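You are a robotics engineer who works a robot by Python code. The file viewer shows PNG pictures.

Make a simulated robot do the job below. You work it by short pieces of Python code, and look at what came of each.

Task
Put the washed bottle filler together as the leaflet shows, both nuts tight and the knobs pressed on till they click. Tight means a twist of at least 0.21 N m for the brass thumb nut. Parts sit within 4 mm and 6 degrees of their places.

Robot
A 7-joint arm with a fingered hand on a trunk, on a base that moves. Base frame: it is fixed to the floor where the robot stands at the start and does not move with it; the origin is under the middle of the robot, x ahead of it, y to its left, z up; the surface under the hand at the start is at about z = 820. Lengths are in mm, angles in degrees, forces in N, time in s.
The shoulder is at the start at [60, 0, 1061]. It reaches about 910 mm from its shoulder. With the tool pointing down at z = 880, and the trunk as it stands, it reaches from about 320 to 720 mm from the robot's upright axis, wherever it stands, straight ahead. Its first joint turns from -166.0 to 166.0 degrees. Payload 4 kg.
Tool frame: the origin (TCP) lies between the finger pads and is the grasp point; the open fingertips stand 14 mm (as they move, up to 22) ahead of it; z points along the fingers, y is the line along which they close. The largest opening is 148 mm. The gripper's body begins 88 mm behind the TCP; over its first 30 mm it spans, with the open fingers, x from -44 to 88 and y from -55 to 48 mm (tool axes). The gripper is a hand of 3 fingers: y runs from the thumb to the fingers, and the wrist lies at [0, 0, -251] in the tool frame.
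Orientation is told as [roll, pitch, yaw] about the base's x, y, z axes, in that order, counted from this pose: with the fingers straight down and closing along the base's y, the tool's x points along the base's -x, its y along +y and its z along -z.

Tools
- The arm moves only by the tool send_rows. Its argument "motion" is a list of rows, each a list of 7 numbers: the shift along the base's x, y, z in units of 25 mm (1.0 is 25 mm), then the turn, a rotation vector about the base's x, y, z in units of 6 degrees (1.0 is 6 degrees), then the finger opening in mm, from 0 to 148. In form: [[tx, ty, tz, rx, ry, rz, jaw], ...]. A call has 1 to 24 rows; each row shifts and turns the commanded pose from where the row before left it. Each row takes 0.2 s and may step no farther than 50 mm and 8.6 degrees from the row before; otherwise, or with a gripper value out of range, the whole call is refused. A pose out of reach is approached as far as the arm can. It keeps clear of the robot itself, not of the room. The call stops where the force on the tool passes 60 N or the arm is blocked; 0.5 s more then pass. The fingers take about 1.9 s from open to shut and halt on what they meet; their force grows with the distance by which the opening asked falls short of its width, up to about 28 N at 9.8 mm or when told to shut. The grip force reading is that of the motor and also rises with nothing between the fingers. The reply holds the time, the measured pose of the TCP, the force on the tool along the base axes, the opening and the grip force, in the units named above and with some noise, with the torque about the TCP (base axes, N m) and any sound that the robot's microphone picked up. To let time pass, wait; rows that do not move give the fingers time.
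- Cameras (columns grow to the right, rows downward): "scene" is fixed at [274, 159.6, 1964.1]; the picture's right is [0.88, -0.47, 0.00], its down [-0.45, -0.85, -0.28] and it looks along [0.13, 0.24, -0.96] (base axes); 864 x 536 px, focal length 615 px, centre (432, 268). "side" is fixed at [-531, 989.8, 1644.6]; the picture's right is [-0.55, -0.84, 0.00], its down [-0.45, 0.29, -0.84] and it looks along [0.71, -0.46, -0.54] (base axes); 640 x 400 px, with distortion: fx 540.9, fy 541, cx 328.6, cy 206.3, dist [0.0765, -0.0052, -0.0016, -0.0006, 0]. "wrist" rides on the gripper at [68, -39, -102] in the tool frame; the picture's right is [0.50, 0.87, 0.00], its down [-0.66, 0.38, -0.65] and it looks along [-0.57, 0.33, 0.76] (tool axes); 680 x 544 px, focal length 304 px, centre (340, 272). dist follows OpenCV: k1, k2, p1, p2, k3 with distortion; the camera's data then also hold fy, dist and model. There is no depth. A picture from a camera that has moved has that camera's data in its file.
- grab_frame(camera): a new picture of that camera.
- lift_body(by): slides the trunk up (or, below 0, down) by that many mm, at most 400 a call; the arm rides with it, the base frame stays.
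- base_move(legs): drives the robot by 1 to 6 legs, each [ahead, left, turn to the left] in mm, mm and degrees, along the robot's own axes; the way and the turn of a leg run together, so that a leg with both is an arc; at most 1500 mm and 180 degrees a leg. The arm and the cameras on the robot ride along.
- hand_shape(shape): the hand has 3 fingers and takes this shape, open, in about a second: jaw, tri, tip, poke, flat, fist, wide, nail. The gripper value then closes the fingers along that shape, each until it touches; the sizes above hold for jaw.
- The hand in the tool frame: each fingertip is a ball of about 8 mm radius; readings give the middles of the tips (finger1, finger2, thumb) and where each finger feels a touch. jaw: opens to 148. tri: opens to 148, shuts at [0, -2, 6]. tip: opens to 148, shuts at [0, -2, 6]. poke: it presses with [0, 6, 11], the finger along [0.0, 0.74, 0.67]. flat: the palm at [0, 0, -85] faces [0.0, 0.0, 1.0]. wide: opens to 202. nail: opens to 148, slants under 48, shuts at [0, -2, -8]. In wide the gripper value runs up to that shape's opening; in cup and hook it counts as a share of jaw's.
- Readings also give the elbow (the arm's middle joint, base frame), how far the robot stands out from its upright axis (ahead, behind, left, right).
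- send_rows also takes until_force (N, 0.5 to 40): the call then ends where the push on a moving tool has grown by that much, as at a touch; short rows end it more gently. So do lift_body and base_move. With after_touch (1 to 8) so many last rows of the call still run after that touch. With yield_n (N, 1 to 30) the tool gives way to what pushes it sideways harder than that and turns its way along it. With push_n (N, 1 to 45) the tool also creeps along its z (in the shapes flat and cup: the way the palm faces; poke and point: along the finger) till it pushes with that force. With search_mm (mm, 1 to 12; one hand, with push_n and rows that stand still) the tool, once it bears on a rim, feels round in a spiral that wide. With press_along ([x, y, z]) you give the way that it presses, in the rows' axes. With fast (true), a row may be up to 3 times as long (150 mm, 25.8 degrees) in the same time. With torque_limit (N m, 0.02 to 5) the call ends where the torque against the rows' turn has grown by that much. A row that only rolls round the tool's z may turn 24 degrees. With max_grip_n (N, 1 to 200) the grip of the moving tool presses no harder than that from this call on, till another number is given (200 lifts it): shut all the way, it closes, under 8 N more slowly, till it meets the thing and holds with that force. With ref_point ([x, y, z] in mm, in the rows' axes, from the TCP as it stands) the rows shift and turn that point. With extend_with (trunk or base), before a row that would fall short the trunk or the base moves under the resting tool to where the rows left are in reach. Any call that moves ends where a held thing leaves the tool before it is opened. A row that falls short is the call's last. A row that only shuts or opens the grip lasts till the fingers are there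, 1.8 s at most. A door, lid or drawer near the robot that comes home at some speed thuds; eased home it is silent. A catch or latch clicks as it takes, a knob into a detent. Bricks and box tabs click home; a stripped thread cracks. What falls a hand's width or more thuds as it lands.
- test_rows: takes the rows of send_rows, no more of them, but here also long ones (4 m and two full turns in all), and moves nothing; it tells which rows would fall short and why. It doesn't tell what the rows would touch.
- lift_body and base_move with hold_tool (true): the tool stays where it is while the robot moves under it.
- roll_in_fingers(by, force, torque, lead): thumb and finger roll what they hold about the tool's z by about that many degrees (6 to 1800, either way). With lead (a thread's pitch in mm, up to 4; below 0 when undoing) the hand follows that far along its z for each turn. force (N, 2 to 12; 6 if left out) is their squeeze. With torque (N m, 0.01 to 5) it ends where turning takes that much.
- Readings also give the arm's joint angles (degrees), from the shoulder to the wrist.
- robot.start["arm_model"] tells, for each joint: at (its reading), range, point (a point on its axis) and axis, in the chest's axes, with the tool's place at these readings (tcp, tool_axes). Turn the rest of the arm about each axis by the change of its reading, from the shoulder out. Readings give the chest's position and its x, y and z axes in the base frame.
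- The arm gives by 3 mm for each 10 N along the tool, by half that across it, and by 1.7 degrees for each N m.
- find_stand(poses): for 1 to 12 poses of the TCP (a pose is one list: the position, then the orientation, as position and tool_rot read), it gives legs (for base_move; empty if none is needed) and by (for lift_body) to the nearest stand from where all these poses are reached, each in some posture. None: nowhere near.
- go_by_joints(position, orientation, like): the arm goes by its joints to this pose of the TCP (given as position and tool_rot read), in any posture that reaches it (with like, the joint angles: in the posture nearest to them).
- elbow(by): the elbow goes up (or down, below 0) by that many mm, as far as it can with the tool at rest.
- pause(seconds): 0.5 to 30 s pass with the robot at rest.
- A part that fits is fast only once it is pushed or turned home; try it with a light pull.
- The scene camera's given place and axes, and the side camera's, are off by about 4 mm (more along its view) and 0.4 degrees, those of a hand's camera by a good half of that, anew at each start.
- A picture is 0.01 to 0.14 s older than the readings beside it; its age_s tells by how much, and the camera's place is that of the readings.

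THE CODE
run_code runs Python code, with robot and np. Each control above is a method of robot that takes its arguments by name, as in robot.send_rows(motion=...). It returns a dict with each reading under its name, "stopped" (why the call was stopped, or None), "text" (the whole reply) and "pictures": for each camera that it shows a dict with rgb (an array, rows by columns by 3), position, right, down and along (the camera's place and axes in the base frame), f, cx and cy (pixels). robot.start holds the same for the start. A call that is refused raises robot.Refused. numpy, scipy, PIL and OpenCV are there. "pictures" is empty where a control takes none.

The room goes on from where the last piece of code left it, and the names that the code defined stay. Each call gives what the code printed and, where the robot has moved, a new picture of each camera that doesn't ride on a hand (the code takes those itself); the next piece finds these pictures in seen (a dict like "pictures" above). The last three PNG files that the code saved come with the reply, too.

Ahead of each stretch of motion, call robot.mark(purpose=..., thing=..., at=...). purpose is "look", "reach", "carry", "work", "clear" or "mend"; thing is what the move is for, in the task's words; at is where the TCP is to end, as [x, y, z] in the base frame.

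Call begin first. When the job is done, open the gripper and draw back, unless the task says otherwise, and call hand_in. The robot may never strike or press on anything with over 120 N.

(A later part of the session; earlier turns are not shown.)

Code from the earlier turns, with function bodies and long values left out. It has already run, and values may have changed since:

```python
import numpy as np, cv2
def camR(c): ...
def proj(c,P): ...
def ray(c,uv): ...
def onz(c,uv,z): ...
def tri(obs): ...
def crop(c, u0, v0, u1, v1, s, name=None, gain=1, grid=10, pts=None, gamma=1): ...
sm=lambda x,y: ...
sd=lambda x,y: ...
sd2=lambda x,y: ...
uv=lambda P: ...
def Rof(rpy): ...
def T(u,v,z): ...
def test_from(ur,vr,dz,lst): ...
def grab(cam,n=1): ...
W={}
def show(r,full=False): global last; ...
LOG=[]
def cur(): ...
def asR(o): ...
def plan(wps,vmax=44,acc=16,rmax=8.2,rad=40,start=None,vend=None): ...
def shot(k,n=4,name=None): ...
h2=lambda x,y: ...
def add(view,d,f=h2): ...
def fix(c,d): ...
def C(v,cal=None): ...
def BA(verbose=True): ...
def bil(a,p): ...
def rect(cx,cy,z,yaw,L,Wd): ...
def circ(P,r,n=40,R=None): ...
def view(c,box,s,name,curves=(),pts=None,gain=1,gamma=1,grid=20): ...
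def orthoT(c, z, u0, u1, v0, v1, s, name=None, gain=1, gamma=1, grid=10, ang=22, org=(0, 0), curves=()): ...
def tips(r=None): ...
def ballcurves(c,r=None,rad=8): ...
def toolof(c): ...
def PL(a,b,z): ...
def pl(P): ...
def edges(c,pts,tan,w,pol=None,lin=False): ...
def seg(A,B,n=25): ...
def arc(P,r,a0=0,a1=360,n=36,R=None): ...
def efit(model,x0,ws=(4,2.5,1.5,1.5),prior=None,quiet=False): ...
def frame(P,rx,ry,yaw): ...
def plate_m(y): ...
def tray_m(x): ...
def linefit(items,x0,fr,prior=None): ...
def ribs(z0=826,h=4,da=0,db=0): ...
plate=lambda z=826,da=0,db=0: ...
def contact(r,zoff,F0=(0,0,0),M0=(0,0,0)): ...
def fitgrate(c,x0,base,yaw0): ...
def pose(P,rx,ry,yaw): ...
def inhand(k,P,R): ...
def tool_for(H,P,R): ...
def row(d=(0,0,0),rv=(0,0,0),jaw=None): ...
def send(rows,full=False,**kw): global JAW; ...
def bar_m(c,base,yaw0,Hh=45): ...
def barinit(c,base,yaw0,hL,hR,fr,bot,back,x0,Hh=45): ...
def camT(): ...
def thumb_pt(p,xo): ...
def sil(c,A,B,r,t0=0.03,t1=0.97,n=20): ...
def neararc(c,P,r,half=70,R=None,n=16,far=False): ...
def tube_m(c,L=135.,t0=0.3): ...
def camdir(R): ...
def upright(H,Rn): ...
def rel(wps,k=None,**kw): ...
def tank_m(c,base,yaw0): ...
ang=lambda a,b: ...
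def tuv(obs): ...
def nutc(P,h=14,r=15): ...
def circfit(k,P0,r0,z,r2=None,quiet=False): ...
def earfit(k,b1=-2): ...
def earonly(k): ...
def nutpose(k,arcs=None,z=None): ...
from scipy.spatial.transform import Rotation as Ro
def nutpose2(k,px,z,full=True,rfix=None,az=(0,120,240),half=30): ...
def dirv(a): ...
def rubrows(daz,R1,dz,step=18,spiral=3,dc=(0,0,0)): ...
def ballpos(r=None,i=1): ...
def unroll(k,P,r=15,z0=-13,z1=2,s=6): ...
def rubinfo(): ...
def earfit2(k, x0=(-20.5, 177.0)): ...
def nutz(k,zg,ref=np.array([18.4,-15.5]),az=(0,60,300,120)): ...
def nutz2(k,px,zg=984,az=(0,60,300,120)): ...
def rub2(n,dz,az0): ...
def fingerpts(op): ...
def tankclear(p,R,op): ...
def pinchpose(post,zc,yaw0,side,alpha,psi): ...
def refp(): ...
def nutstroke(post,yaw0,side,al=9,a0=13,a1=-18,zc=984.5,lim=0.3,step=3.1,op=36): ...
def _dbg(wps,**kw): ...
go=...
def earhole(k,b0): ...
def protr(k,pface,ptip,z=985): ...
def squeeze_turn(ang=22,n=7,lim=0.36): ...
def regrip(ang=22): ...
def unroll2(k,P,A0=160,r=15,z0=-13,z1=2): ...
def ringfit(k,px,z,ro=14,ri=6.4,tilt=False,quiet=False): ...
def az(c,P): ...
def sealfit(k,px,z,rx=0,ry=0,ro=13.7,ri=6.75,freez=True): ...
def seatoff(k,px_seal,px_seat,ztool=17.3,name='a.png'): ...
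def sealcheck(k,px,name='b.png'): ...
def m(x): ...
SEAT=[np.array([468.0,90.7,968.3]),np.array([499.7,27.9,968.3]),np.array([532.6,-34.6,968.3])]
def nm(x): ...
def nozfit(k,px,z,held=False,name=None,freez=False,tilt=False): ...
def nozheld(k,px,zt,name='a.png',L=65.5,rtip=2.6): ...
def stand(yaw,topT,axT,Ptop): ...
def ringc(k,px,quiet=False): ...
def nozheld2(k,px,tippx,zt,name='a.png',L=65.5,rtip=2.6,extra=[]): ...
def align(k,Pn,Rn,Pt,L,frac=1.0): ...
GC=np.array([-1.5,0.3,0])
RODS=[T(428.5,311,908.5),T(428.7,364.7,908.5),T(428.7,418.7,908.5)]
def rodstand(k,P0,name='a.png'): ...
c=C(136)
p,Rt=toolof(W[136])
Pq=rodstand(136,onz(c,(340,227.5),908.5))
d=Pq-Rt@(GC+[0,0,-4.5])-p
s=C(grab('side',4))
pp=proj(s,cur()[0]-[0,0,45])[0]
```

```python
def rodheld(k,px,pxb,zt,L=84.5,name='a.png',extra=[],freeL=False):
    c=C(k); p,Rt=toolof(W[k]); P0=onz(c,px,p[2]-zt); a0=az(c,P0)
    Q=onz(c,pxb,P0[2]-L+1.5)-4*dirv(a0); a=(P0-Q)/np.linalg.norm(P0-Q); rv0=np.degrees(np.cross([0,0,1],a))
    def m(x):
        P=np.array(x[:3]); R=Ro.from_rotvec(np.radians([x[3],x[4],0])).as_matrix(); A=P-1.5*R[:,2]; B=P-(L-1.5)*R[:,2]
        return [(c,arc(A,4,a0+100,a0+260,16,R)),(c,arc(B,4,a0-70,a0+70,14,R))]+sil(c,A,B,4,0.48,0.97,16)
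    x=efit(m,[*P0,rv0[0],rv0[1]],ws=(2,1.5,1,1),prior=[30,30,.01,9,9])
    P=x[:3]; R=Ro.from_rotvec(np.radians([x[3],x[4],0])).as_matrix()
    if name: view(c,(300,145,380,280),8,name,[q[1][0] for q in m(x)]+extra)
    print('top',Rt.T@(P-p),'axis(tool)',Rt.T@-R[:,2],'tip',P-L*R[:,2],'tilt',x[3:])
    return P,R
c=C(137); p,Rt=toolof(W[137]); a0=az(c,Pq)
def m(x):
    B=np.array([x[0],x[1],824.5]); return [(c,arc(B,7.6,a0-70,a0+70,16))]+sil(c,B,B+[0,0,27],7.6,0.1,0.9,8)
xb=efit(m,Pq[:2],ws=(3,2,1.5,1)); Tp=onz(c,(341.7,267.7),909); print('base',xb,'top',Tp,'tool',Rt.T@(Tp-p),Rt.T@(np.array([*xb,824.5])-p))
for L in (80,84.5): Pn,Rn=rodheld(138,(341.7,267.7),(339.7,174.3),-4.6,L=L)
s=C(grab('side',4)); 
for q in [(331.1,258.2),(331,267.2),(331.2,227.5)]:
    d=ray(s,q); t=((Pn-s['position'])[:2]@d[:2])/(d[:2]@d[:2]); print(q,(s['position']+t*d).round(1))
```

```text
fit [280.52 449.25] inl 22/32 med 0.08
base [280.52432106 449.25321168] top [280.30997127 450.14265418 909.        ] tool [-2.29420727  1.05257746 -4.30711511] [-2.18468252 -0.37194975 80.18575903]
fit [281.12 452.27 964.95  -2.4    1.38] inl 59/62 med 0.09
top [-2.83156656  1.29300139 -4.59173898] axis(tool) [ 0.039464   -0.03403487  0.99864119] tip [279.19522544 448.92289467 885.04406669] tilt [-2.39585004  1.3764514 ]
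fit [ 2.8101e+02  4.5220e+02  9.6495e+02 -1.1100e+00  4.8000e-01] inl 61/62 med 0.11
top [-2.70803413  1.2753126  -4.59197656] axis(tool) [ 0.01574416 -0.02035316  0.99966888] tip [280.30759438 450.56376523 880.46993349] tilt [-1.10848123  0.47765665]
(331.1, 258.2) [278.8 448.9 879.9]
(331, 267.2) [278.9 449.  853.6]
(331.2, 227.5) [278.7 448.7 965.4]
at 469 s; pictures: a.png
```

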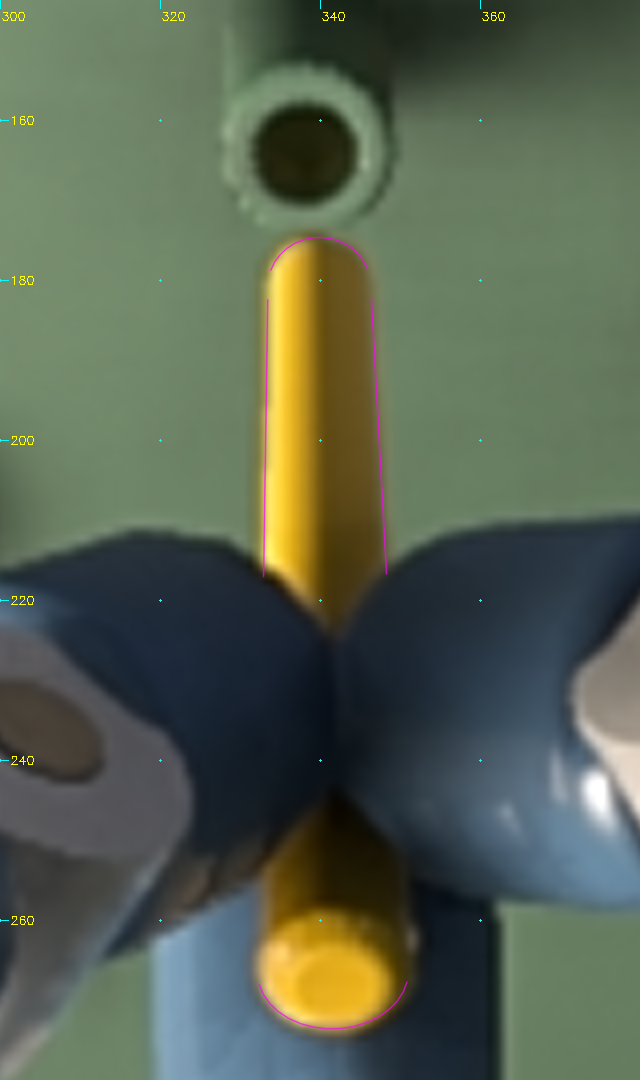

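```python
LR=85.5
Pn,Rn=rodheld(138,(341.7,267.7),(339.7,174.3),-4.6,L=LR,name=None)
p,Rt=toolof(W[138]); topT=Rt.T@(Pn-p); axT=Rt.T@-Rn[:,2]
SEAT[2]=np.array([531.9,-34.2,968.3])
q,R1=stand(0,topT,axT,np.array([*SEAT[2][:2],998.5+LR+8])); print(q)
p0=cur()[0]
r=go([(p0+[0,0,50],25),(T(445,130,1122),15),(np.array([q[0],q[1],1128]),R1),(q,R1)],vmax=44,acc=14,rad=40)
shot(139); crop(C(139),290,130,390,280,7,'b.png',grid=10)
```

```text
fit [ 2.8099e+02  4.5218e+02  9.6495e+02 -8.4000e-01  3.0000e-01] inl 61/62 med 0.11
top [-2.68391811  1.26641135 -4.59205888] axis(tool) [ 0.01092021 -0.01751319  0.999787  ] tip [280.55174591 450.92097754 879.46162578] tilt [-0.84383777  0.29632799]
[ 529.2665093   -35.38553886 1087.3574314 ]
t 473.5 stop None pos [530.4, -37.4, 1086.4] uv [ 477.8 -233.4 1086.4] rot [0.8, -0.6, -0.2] F [-0.4, 0.0, 0.6] M [0.0, 0.04, 0.0] w 4.8 g 28.0
    {'touch': [[2.4, 2.5, 4.6], [-4.0, 1.8, 4.8], [-0.5, -3.6, 4.5]], "joints allow a turn about the tool's z of": [320.0, -60.0]}
at 473 s; pictures: scene, side, b.png
```

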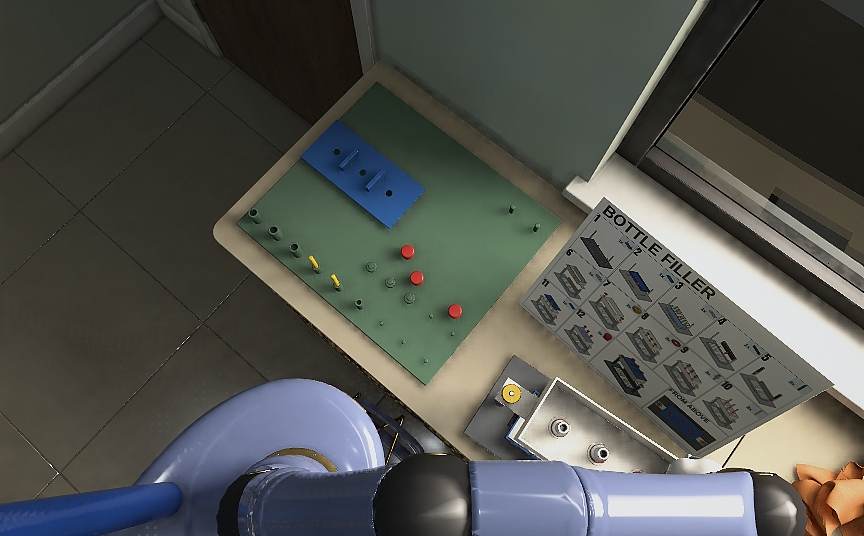

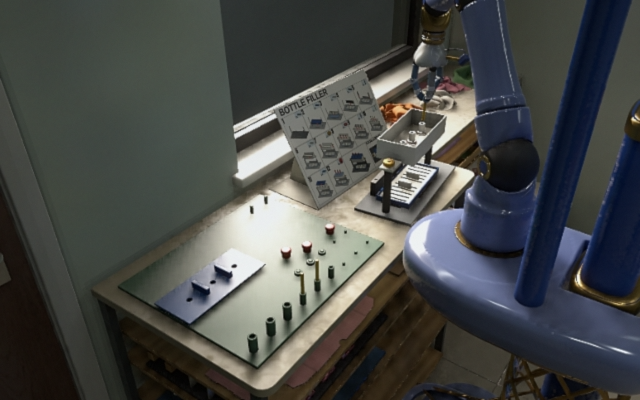

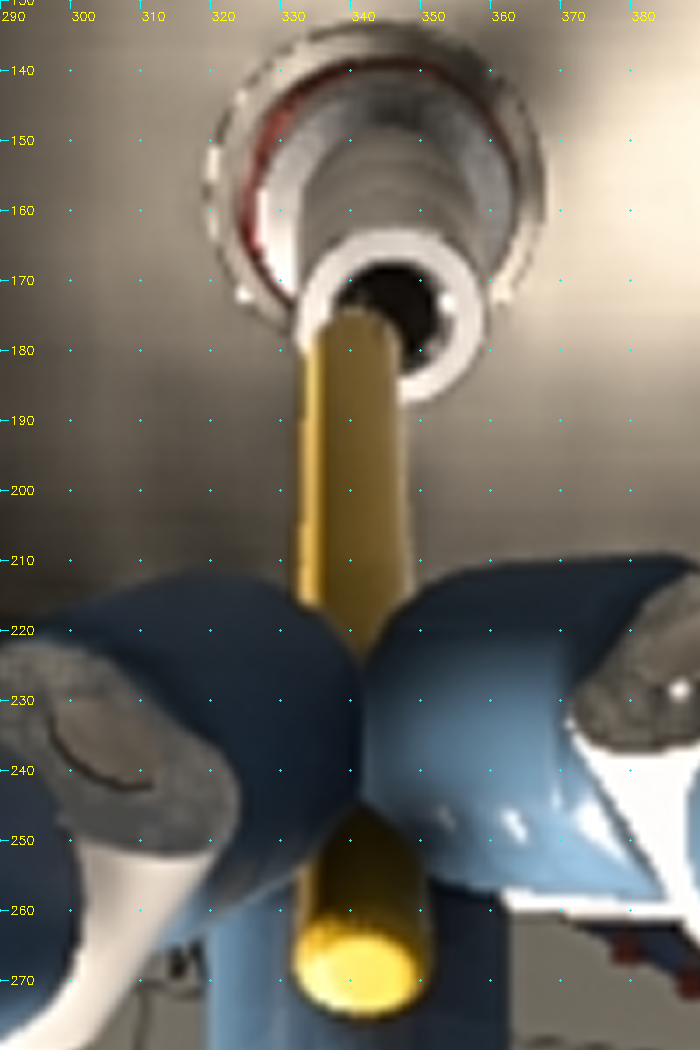

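```python
def noztop(k,P0,z=999.0,freez=False):
    c=C(k); a0=az(c,P0)
    def m(x):
        P=np.array(x[:3]); out=[(c,arc(P,8.6,a0-120,a0+120,30)),(c,arc(P,5.55,a0-90,a0+90,18))]
        if freez: out+=[(c,arc(np.array([x[0],x[1],970.3]),17,a0-120,a0+120,30))]
        return out
    x=efit(m,[P0[0],P0[1],z],ws=(3,2,1.5,1,1),prior=[20,20,3 if freez else .01]); return x
c=C(139); p,Rt=toolof(W[139]); print(p,cur()[0])
Pf=noztop(139,onz(c,(345.8,175),999),freez=True); Pt=noztop(139,onz(c,(345.8,175),999)); print(Pf,Pt)
Pn,Rn=rodheld(139,(341.5,268.2),(339.7,173.8),-4.6,L=LR,extra=[circ(Pt,8.6),circ(Pt,5.55),circ([Pf[0],Pf[1],970.3],17)])
d,rv=align(139,Pn,Rn,Pt,LR,0.9); print(d,rv)
```

```text
[ 531.62709832  -37.75088633 1088.26194438] [ 530.4  -37.4 1086.4]
fit [ 532.9   -33.42 1000.51] inl 60/78 med 0.17
fit [533.36 -33.01 999.  ] inl 43/48 med 0.08
[ 532.904882    -33.4192938  1000.50855055] [533.36024197 -33.01131686 998.9999926 ]
fit [ 5.34890e+02 -3.61000e+01  1.09286e+03 -7.10000e-01  7.90000e-01] inl 48/62 med 0.14
top [-3.3165427   1.70638546 -4.53780578] axis(tool) [ 0.02614303 -0.02522577  0.99933988] tip [ 533.70919562  -37.15937542 1007.37666654] tilt [-0.70921053  0.78865449]
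[-1.35066894  3.24724959  0.        ] [ 0.63825302 -0.7097485   0.        ]
at 473 s; pictures: a.png
```

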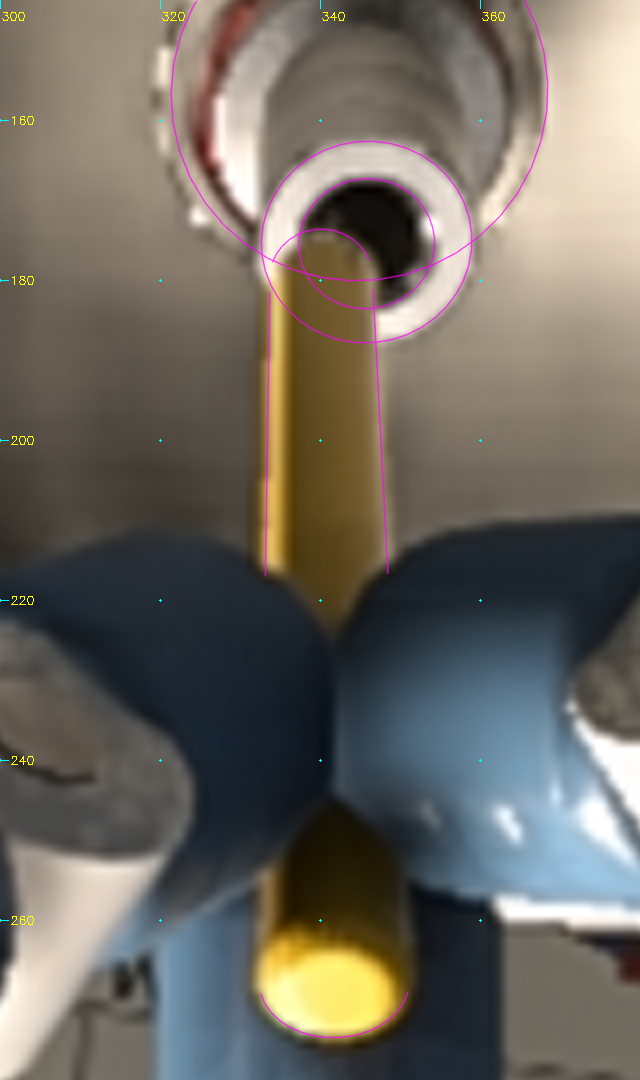

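```python
d,rv=align(139,Pn,Rn,Pt,LR,0.6)
r=send([row(d*0.65+[0,0,-1],rv*0.6),row(d*0.35+[0,0,-3],rv*0.4),row((0,0,-4)),row((0,0,-4))]+[row((0,0,-5))]*3+[row((0,0,-4))]*9,until_force=4,full=True)
shot(140); crop(C(140),290,150,390,290,7,'b.png',grid=10)
```

```text
t: 476.1
position: [529.0, -33.2, 1054.7]
tool_rot: [1.5, -1.3, 0.0]
ft_force: [-0.5, -0.5, 2.3]
torque: [-0.03, -0.01, 0.03]
grip_width: 4.9
grasp_force: 28.3
shape: tip
fingertips: [[6.6, 3.7, 5.4], [-5.7, 4.0, 4.5], [-0.1, -7.1, 5.9]]
touch: [[3.0, 1.7, 4.4], [-3.7, 2.2, 4.7], [0.0, -4.0, 4.8]]
joint angles: [40.3, 33.1, -10.8, 82.7, 8.7, 64.6, -121.2]
elbow: [255.8, 110.8, 1409.1]
joints allow a turn about the tool's z of: [330.0, -90.0]
trunk travel left (down, up): [-583.0, 7.0]
robot x, y, heading: [1.7, 164.7, 21.7]
stands out: [471.0, 334.0, 341.0, 439.0]
chest position: [0.7, 163.3, 1147.1]
chest axes: [[0.9281, 0.3723, 0.0], [-0.3723, 0.9281, 0.0], [0.0, 0.0, 1.0]]
stopped in row 10: the force on the tool changed by as much as was asked; the commanded pose now lies on the row's line, as far along as the tool got
at 476 s; pictures: scene, side, b.png
```

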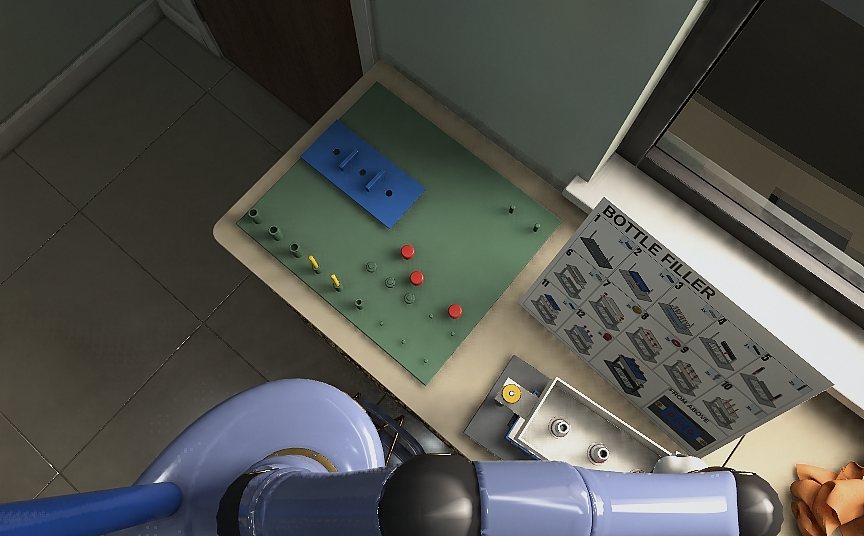

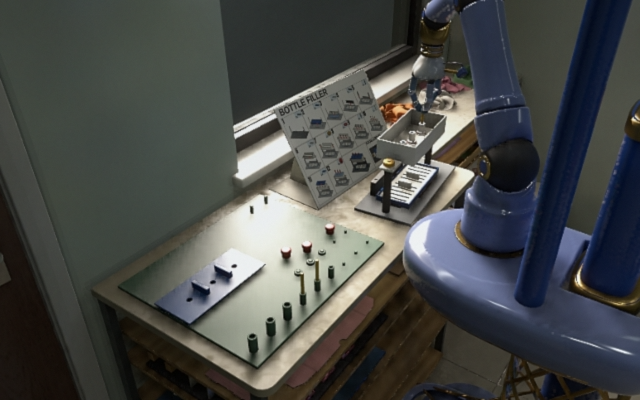

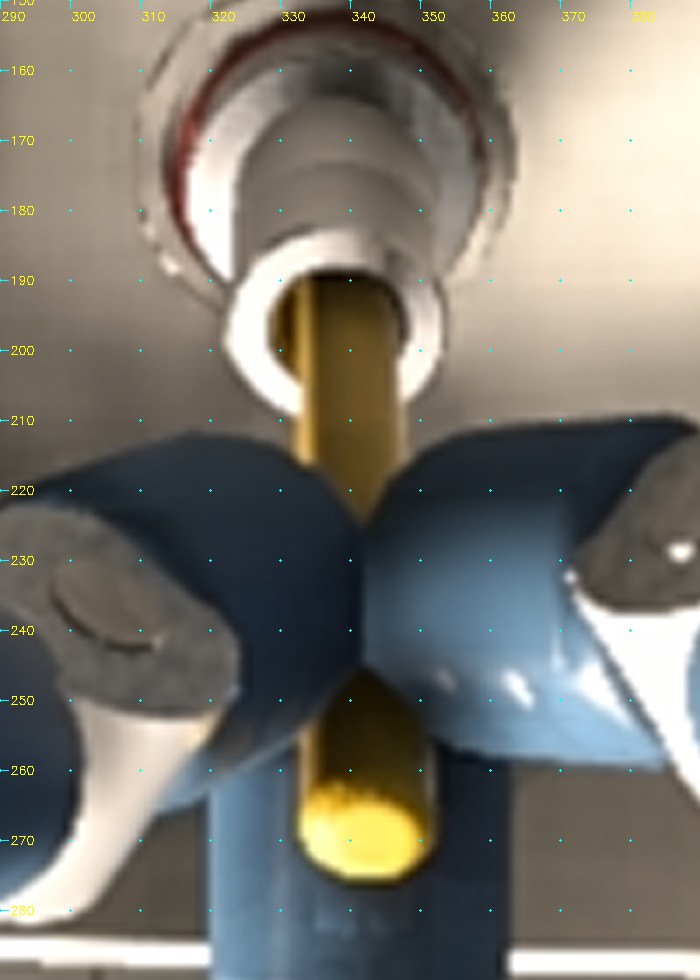

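```python
p0=cur()[0]; robot.mark(purpose='clear',thing='yellow rod',at=[float(p0[0]),float(p0[1]),1090])
r=send([row(jaw=24)])
shot(141); crop(C(141),290,150,390,290,7,'b.png',grid=10)
```

```text
t 477.6 stop None pos [529.0, -33.1, 1054.3] uv [ 478.1 -228.9 1054.3] rot [1.6, -1.2, -0.1] F [-0.6, 0.5, -0.2] M [-0.04, 0.02, -0.03] w 23.2 g 0.1
    {'mean force': [0.09, -0.07, 0.95], "joints allow a turn about the tool's z of": [330.0, -90.0]}
at 478 s; pictures: scene, side, b.png
```

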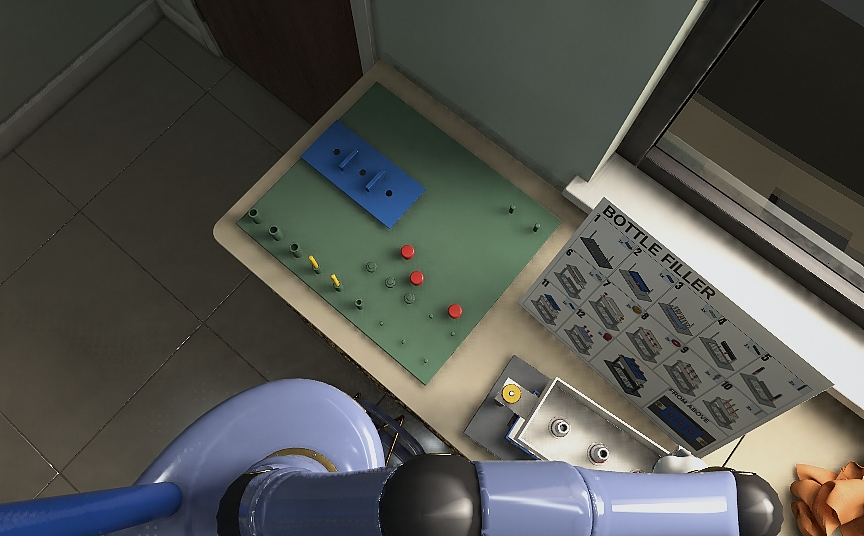

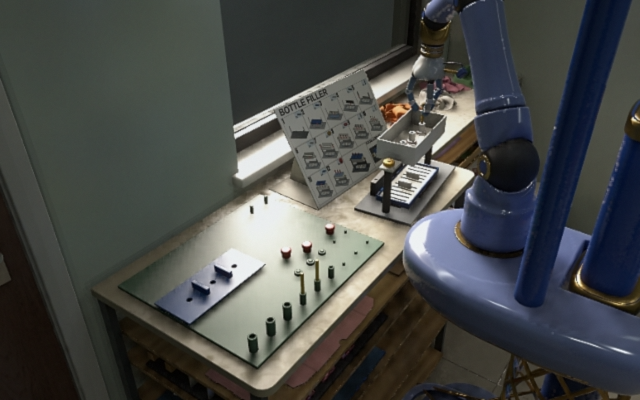

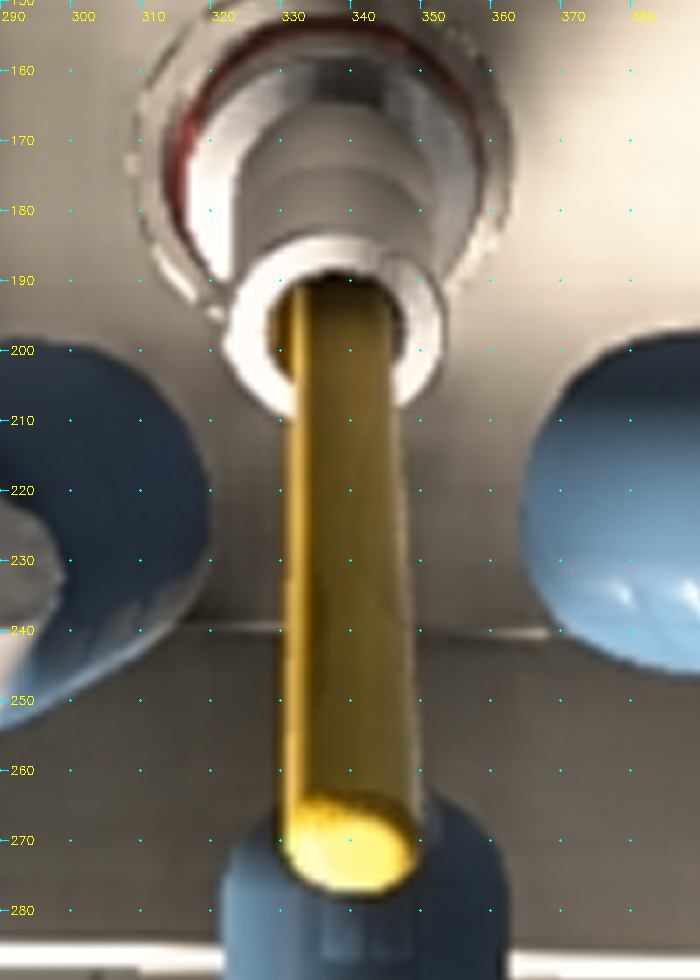

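```python
c=C(141); p,Rt=toolof(W[141]); Pt=noztop(141,onz(c,(337.8,197.3),999)); Tp=onz(c,(340.3,271.7),p[2]+4.7); print(Pt,Tp,Tp-Pt)
p0=cur()[0]; R1=Rof([0,0,22]); q=RODS[1]-R1@GC
robot.mark(purpose='reach',thing='yellow rod',at=[float(q[0]),float(q[1]),904.0])
r=go([(np.array([p0[0],p0[1],1085]),cur()[1],24),(np.array([p0[0],p0[1],1112]),0,24),(T(445,170,1075),14,24),(q+[0,0,85],22,24),(q+[0,0,26],22,24)],rad=25)
shot(142); c=C(142); p,Rt=toolof(W[142]); Pq=rodstand(142,RODS[1])
```

```text
fit [532.88 -33.4  999.  ] inl 48/48 med 0.15
[532.87700037 -33.39760663 999.00005   ] [ 534.12135361  -32.10890354 1059.32438303] [ 1.24435324  1.28870309 60.32433304]
t 481.8 stop None pos [260.2, 496.8, 932.4] uv [427.4 363.2 932.4] rot [-0.1, 0.1, 21.6] F [-0.4, -1.1, 0.1] M [-0.01, -0.01, -0.02] w 23.2 g 0.1
    {"joints allow a turn about the tool's z of": [280.0, -170.0]}
fit [260.77 497.61 908.8    3.99] inl 71/80 med 0.09
[428.2 363.7 908.8] tool [-2.59707336  2.06883081 24.10556833]
at 482 s; pictures: scene, side, a.png
```

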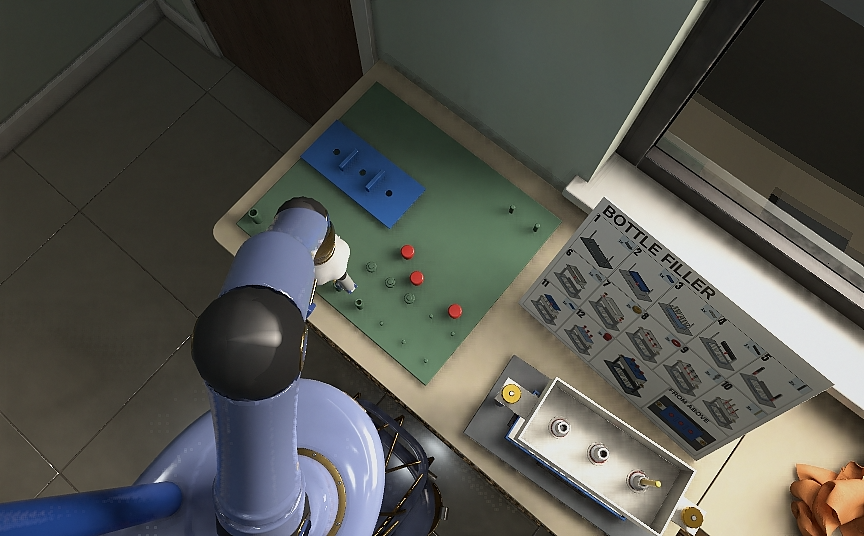

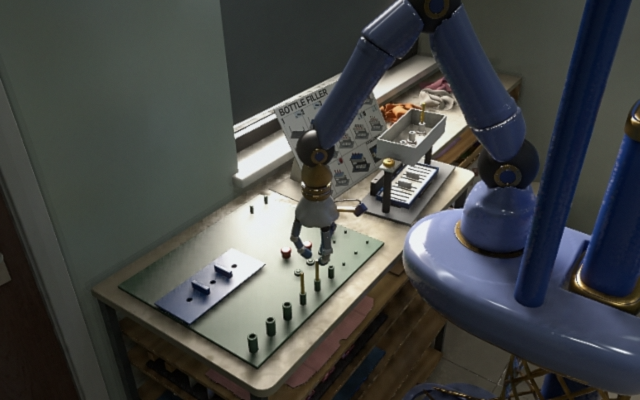

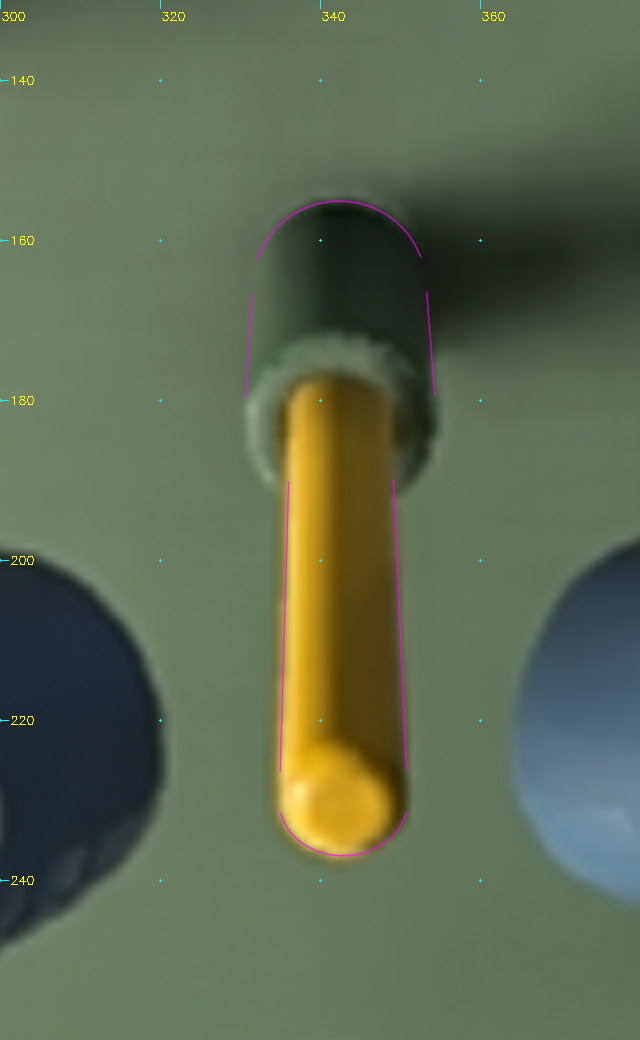

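```python
GR=np.array([-2.3,1.0,0])
d=Pq-Rt@(GR+[0,0,-4.5])-p; print(d)
r=send([row((d[0]*0.5,d[1]*0.5,d[2]*0.3),jaw=20),row((d[0]*0.5,d[1]*0.5,d[2]*0.4)),row((0,0,d[2]*0.3)),row(jaw=2)])
shot(143); zt=(toolof(W[143])[0][2]+cur()[0][2])/2-909; print(zt)
if r.get('touch') and all(t is not None for t in r['touch']):
    robot.mark(purpose='carry',thing='yellow rod',at=[float(SEAT[1][0]),float(SEAT[1][1]),1054.0])
    r=send([row((0,0,6)),row((0,0,14)),row((0,0,20)),row((0,0,14))])
shot(144); Pn,Rn=rodheld(144,(341.7,267.7),(339.7,174.3),zt,L=LR)
```

```text
[ -0.11308311   1.00937392 -28.60904695]
t 484.3 stop None pos [260.4, 498.4, 904.0] uv [428.1 364.6 904. ] rot [-0.1, 0.1, 21.5] F [-0.8, -0.6, 0.2] M [0.05, 0.02, 0.0] w 3.3 g 27.5
    {'touch': [[2.1, 1.2, 5.3], [-5.6, 3.1, 4.6], [-0.8, -3.3, 5.2]], "joints allow a turn about the tool's z of": [280.0, -170.0]}
-5.099810003803668
t 485.5 stop None pos [259.6, 498.9, 961.1] uv [427.6 365.3 961.1] rot [-0.1, 0.0, 21.5] F [0.2, 0.5, -0.2] M [-0.01, -0.02, -0.02] w 3.3 g 28.0
    {'touch': [[0.5, 1.8, 5.5], [-6.1, 3.0, 5.1], [-1.0, -3.0, 4.7]], "joints allow a turn about the tool's z of": [280.0, -170.0]}
fit [262.37 503.4  966.86  -2.34   1.05] inl 55/62 med 0.09
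top [-4.33336779  1.62141622 -5.0990627 ] axis(tool) [ 0.03364347 -0.02727214  0.99906173] tip [260.81341526 499.91739279 881.44425246] tilt [-2.33665469  1.0456636 ]
at 486 s; pictures: scene, side, a.png
```

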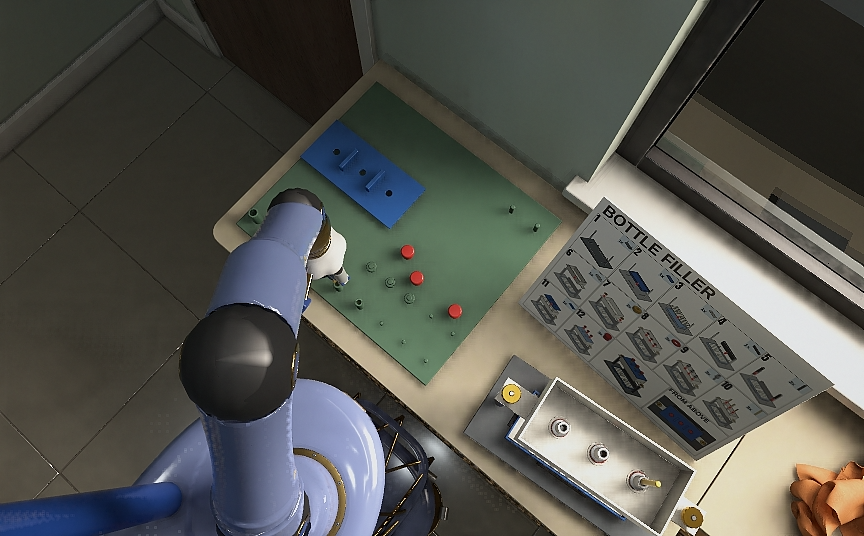

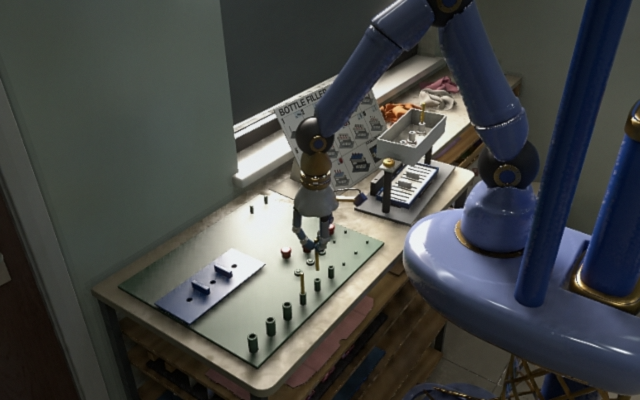

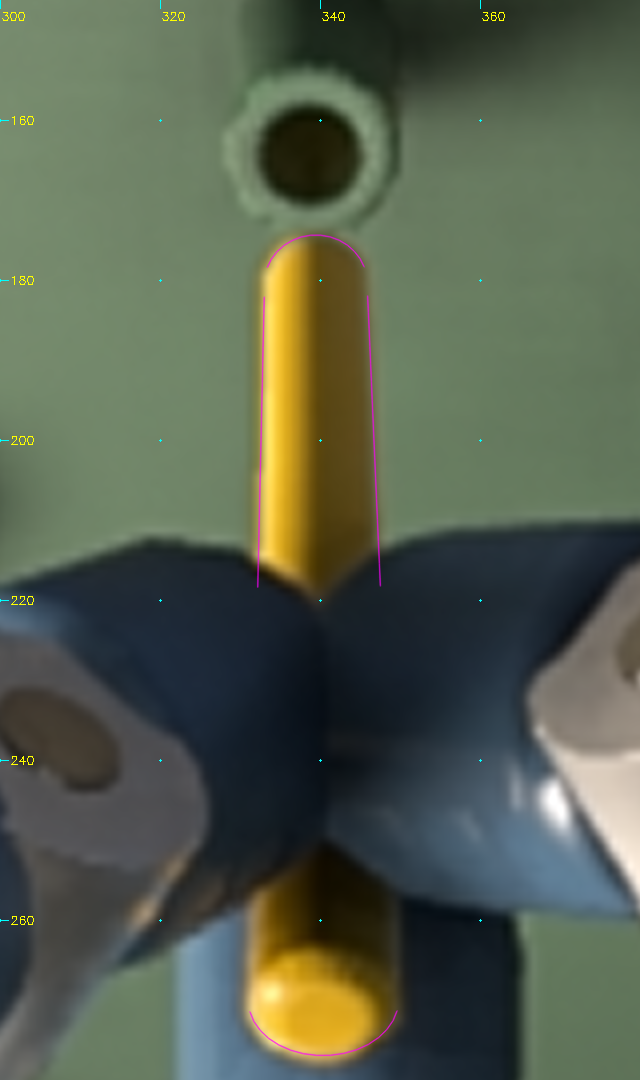

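```python
p,Rt=toolof(W[144]); topT=Rt.T@(Pn-p); axT=Rt.T@-Rn[:,2]
q,R1=stand(10,topT,axT,np.array([*(SEAT[1][:2]+[0.5,0.5]),999+LR+9])); print(q)
p0=cur()[0]
r=go([(p0+[0,0,50],22),(T(445,170,1122),17),(np.array([q[0],q[1],1128]),R1),(q,R1)],vmax=44,acc=14,rad=40)
shot(145); c=C(145); p,Rt=toolof(W[145]); crop(c,290,130,390,280,7,'b.png',grid=10)
Pt=noztop(145,SEAT[1]+[0.3,0.3,30.7])
Pn,Rn=rodheld(145,(340.7,271),(339.3,174.3),zt,L=LR,extra=[circ(Pt,8.6),circ(Pt,5.55)])
d,rv=align(145,Pn,Rn,Pt,LR,0.6); print(d,rv)
```

```text
[ 496.36151683   26.22058245 1088.21571258]
t 489.6 stop None pos [498.8, 28.2, 1087.1] uv [ 473.  -160.7 1087.1] rot [1.4, -1.8, 10.4] F [-0.1, -0.3, -0.2] M [-0.03, 0.01, 0.04] w 3.1 g 28.2
    {"joints allow a turn about the tool's z of": [340.0, -50.0]}
fit [500.58  29.98 999.  ] inl 46/48 med 0.16
fit [ 4.99680e+02  2.91700e+01  1.09296e+03 -3.00000e-01  1.51000e+00] inl 22/62 med 0.30
top [-4.12038935  0.79506571 -4.95590168] axis(tool) [ 0.05801441 -0.02478164  0.99800812] tip [ 497.42389934   28.71844178 1007.48611139] tilt [-0.30203167  1.51108886]
[1.88062087 1.00586688 0.        ] [ 0.18119716 -0.90654401  0.        ]
at 492 s; pictures: scene, side, b.png, a.png
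```

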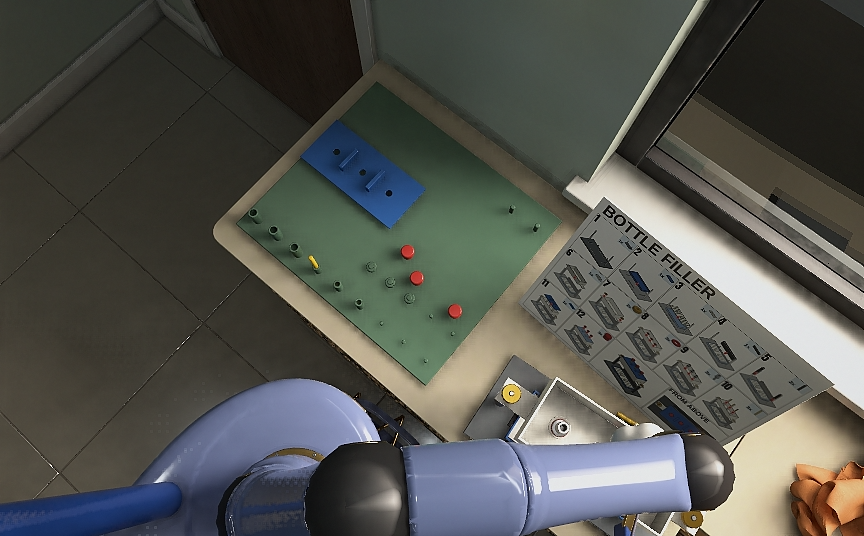

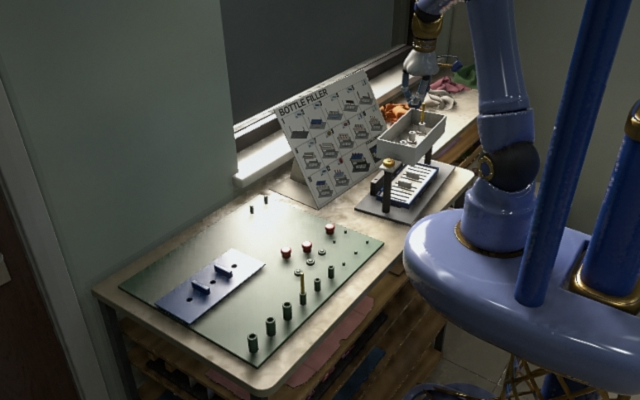

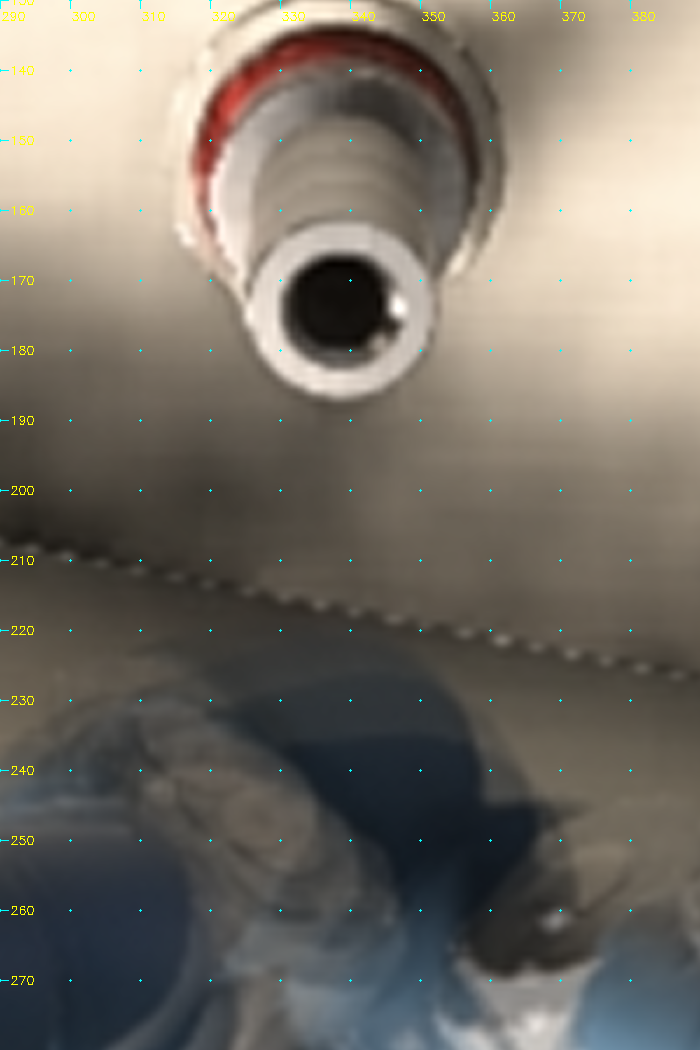

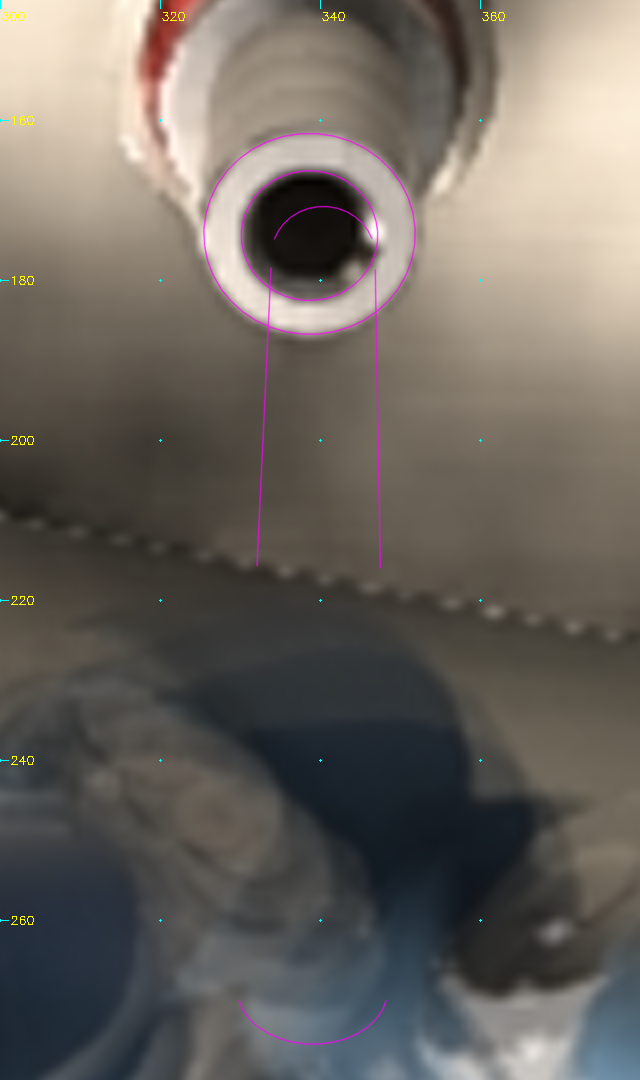

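```python
print(LOG[-1])
shot(146,name='a.png')
s=C(grab('scene',4)); crop(s,540,350,720,500,6,'b.png',grid=20,gamma=0.8)
s2=C(grab('side',4)); crop(s2,340,90,470,230,8,'c.png',grid=20,gamma=0.8)
```

```text
t: 489.6
position: [498.8, 28.2, 1087.1]
tool_rot: [1.4, -1.8, 10.4]
ft_force: [-0.1, -0.3, -0.2]
torque: [-0.03, 0.01, 0.04]
grip_width: 3.1
grasp_force: 28.2
shape: tip
fingertips: [[-10.9, 8.8, -2.6], [-4.3, -11.3, -3.3], [1.0, 4.2, -1.6]]
joint angles: [33.3, 22.2, -12.3, 94.1, 7.6, 63.6, -126.5]
elbow: [209.3, 146.7, 1446.5]
joints allow a turn about the tool's z of: [340.0, -50.0]
trunk travel left (down, up): [-583.0, 7.0]
robot x, y, heading: [1.7, 164.7, 21.7]
stands out: [462.0, 334.0, 341.0, 371.0]
chest position: [0.8, 163.3, 1147.1]
chest axes: [[0.9281, 0.3723, -0.0001], [-0.3723, 0.9281, 0.0], [0.0001, 0.0, 1.0]]
at 500 s; pictures: a.png, b.png, c.png
```

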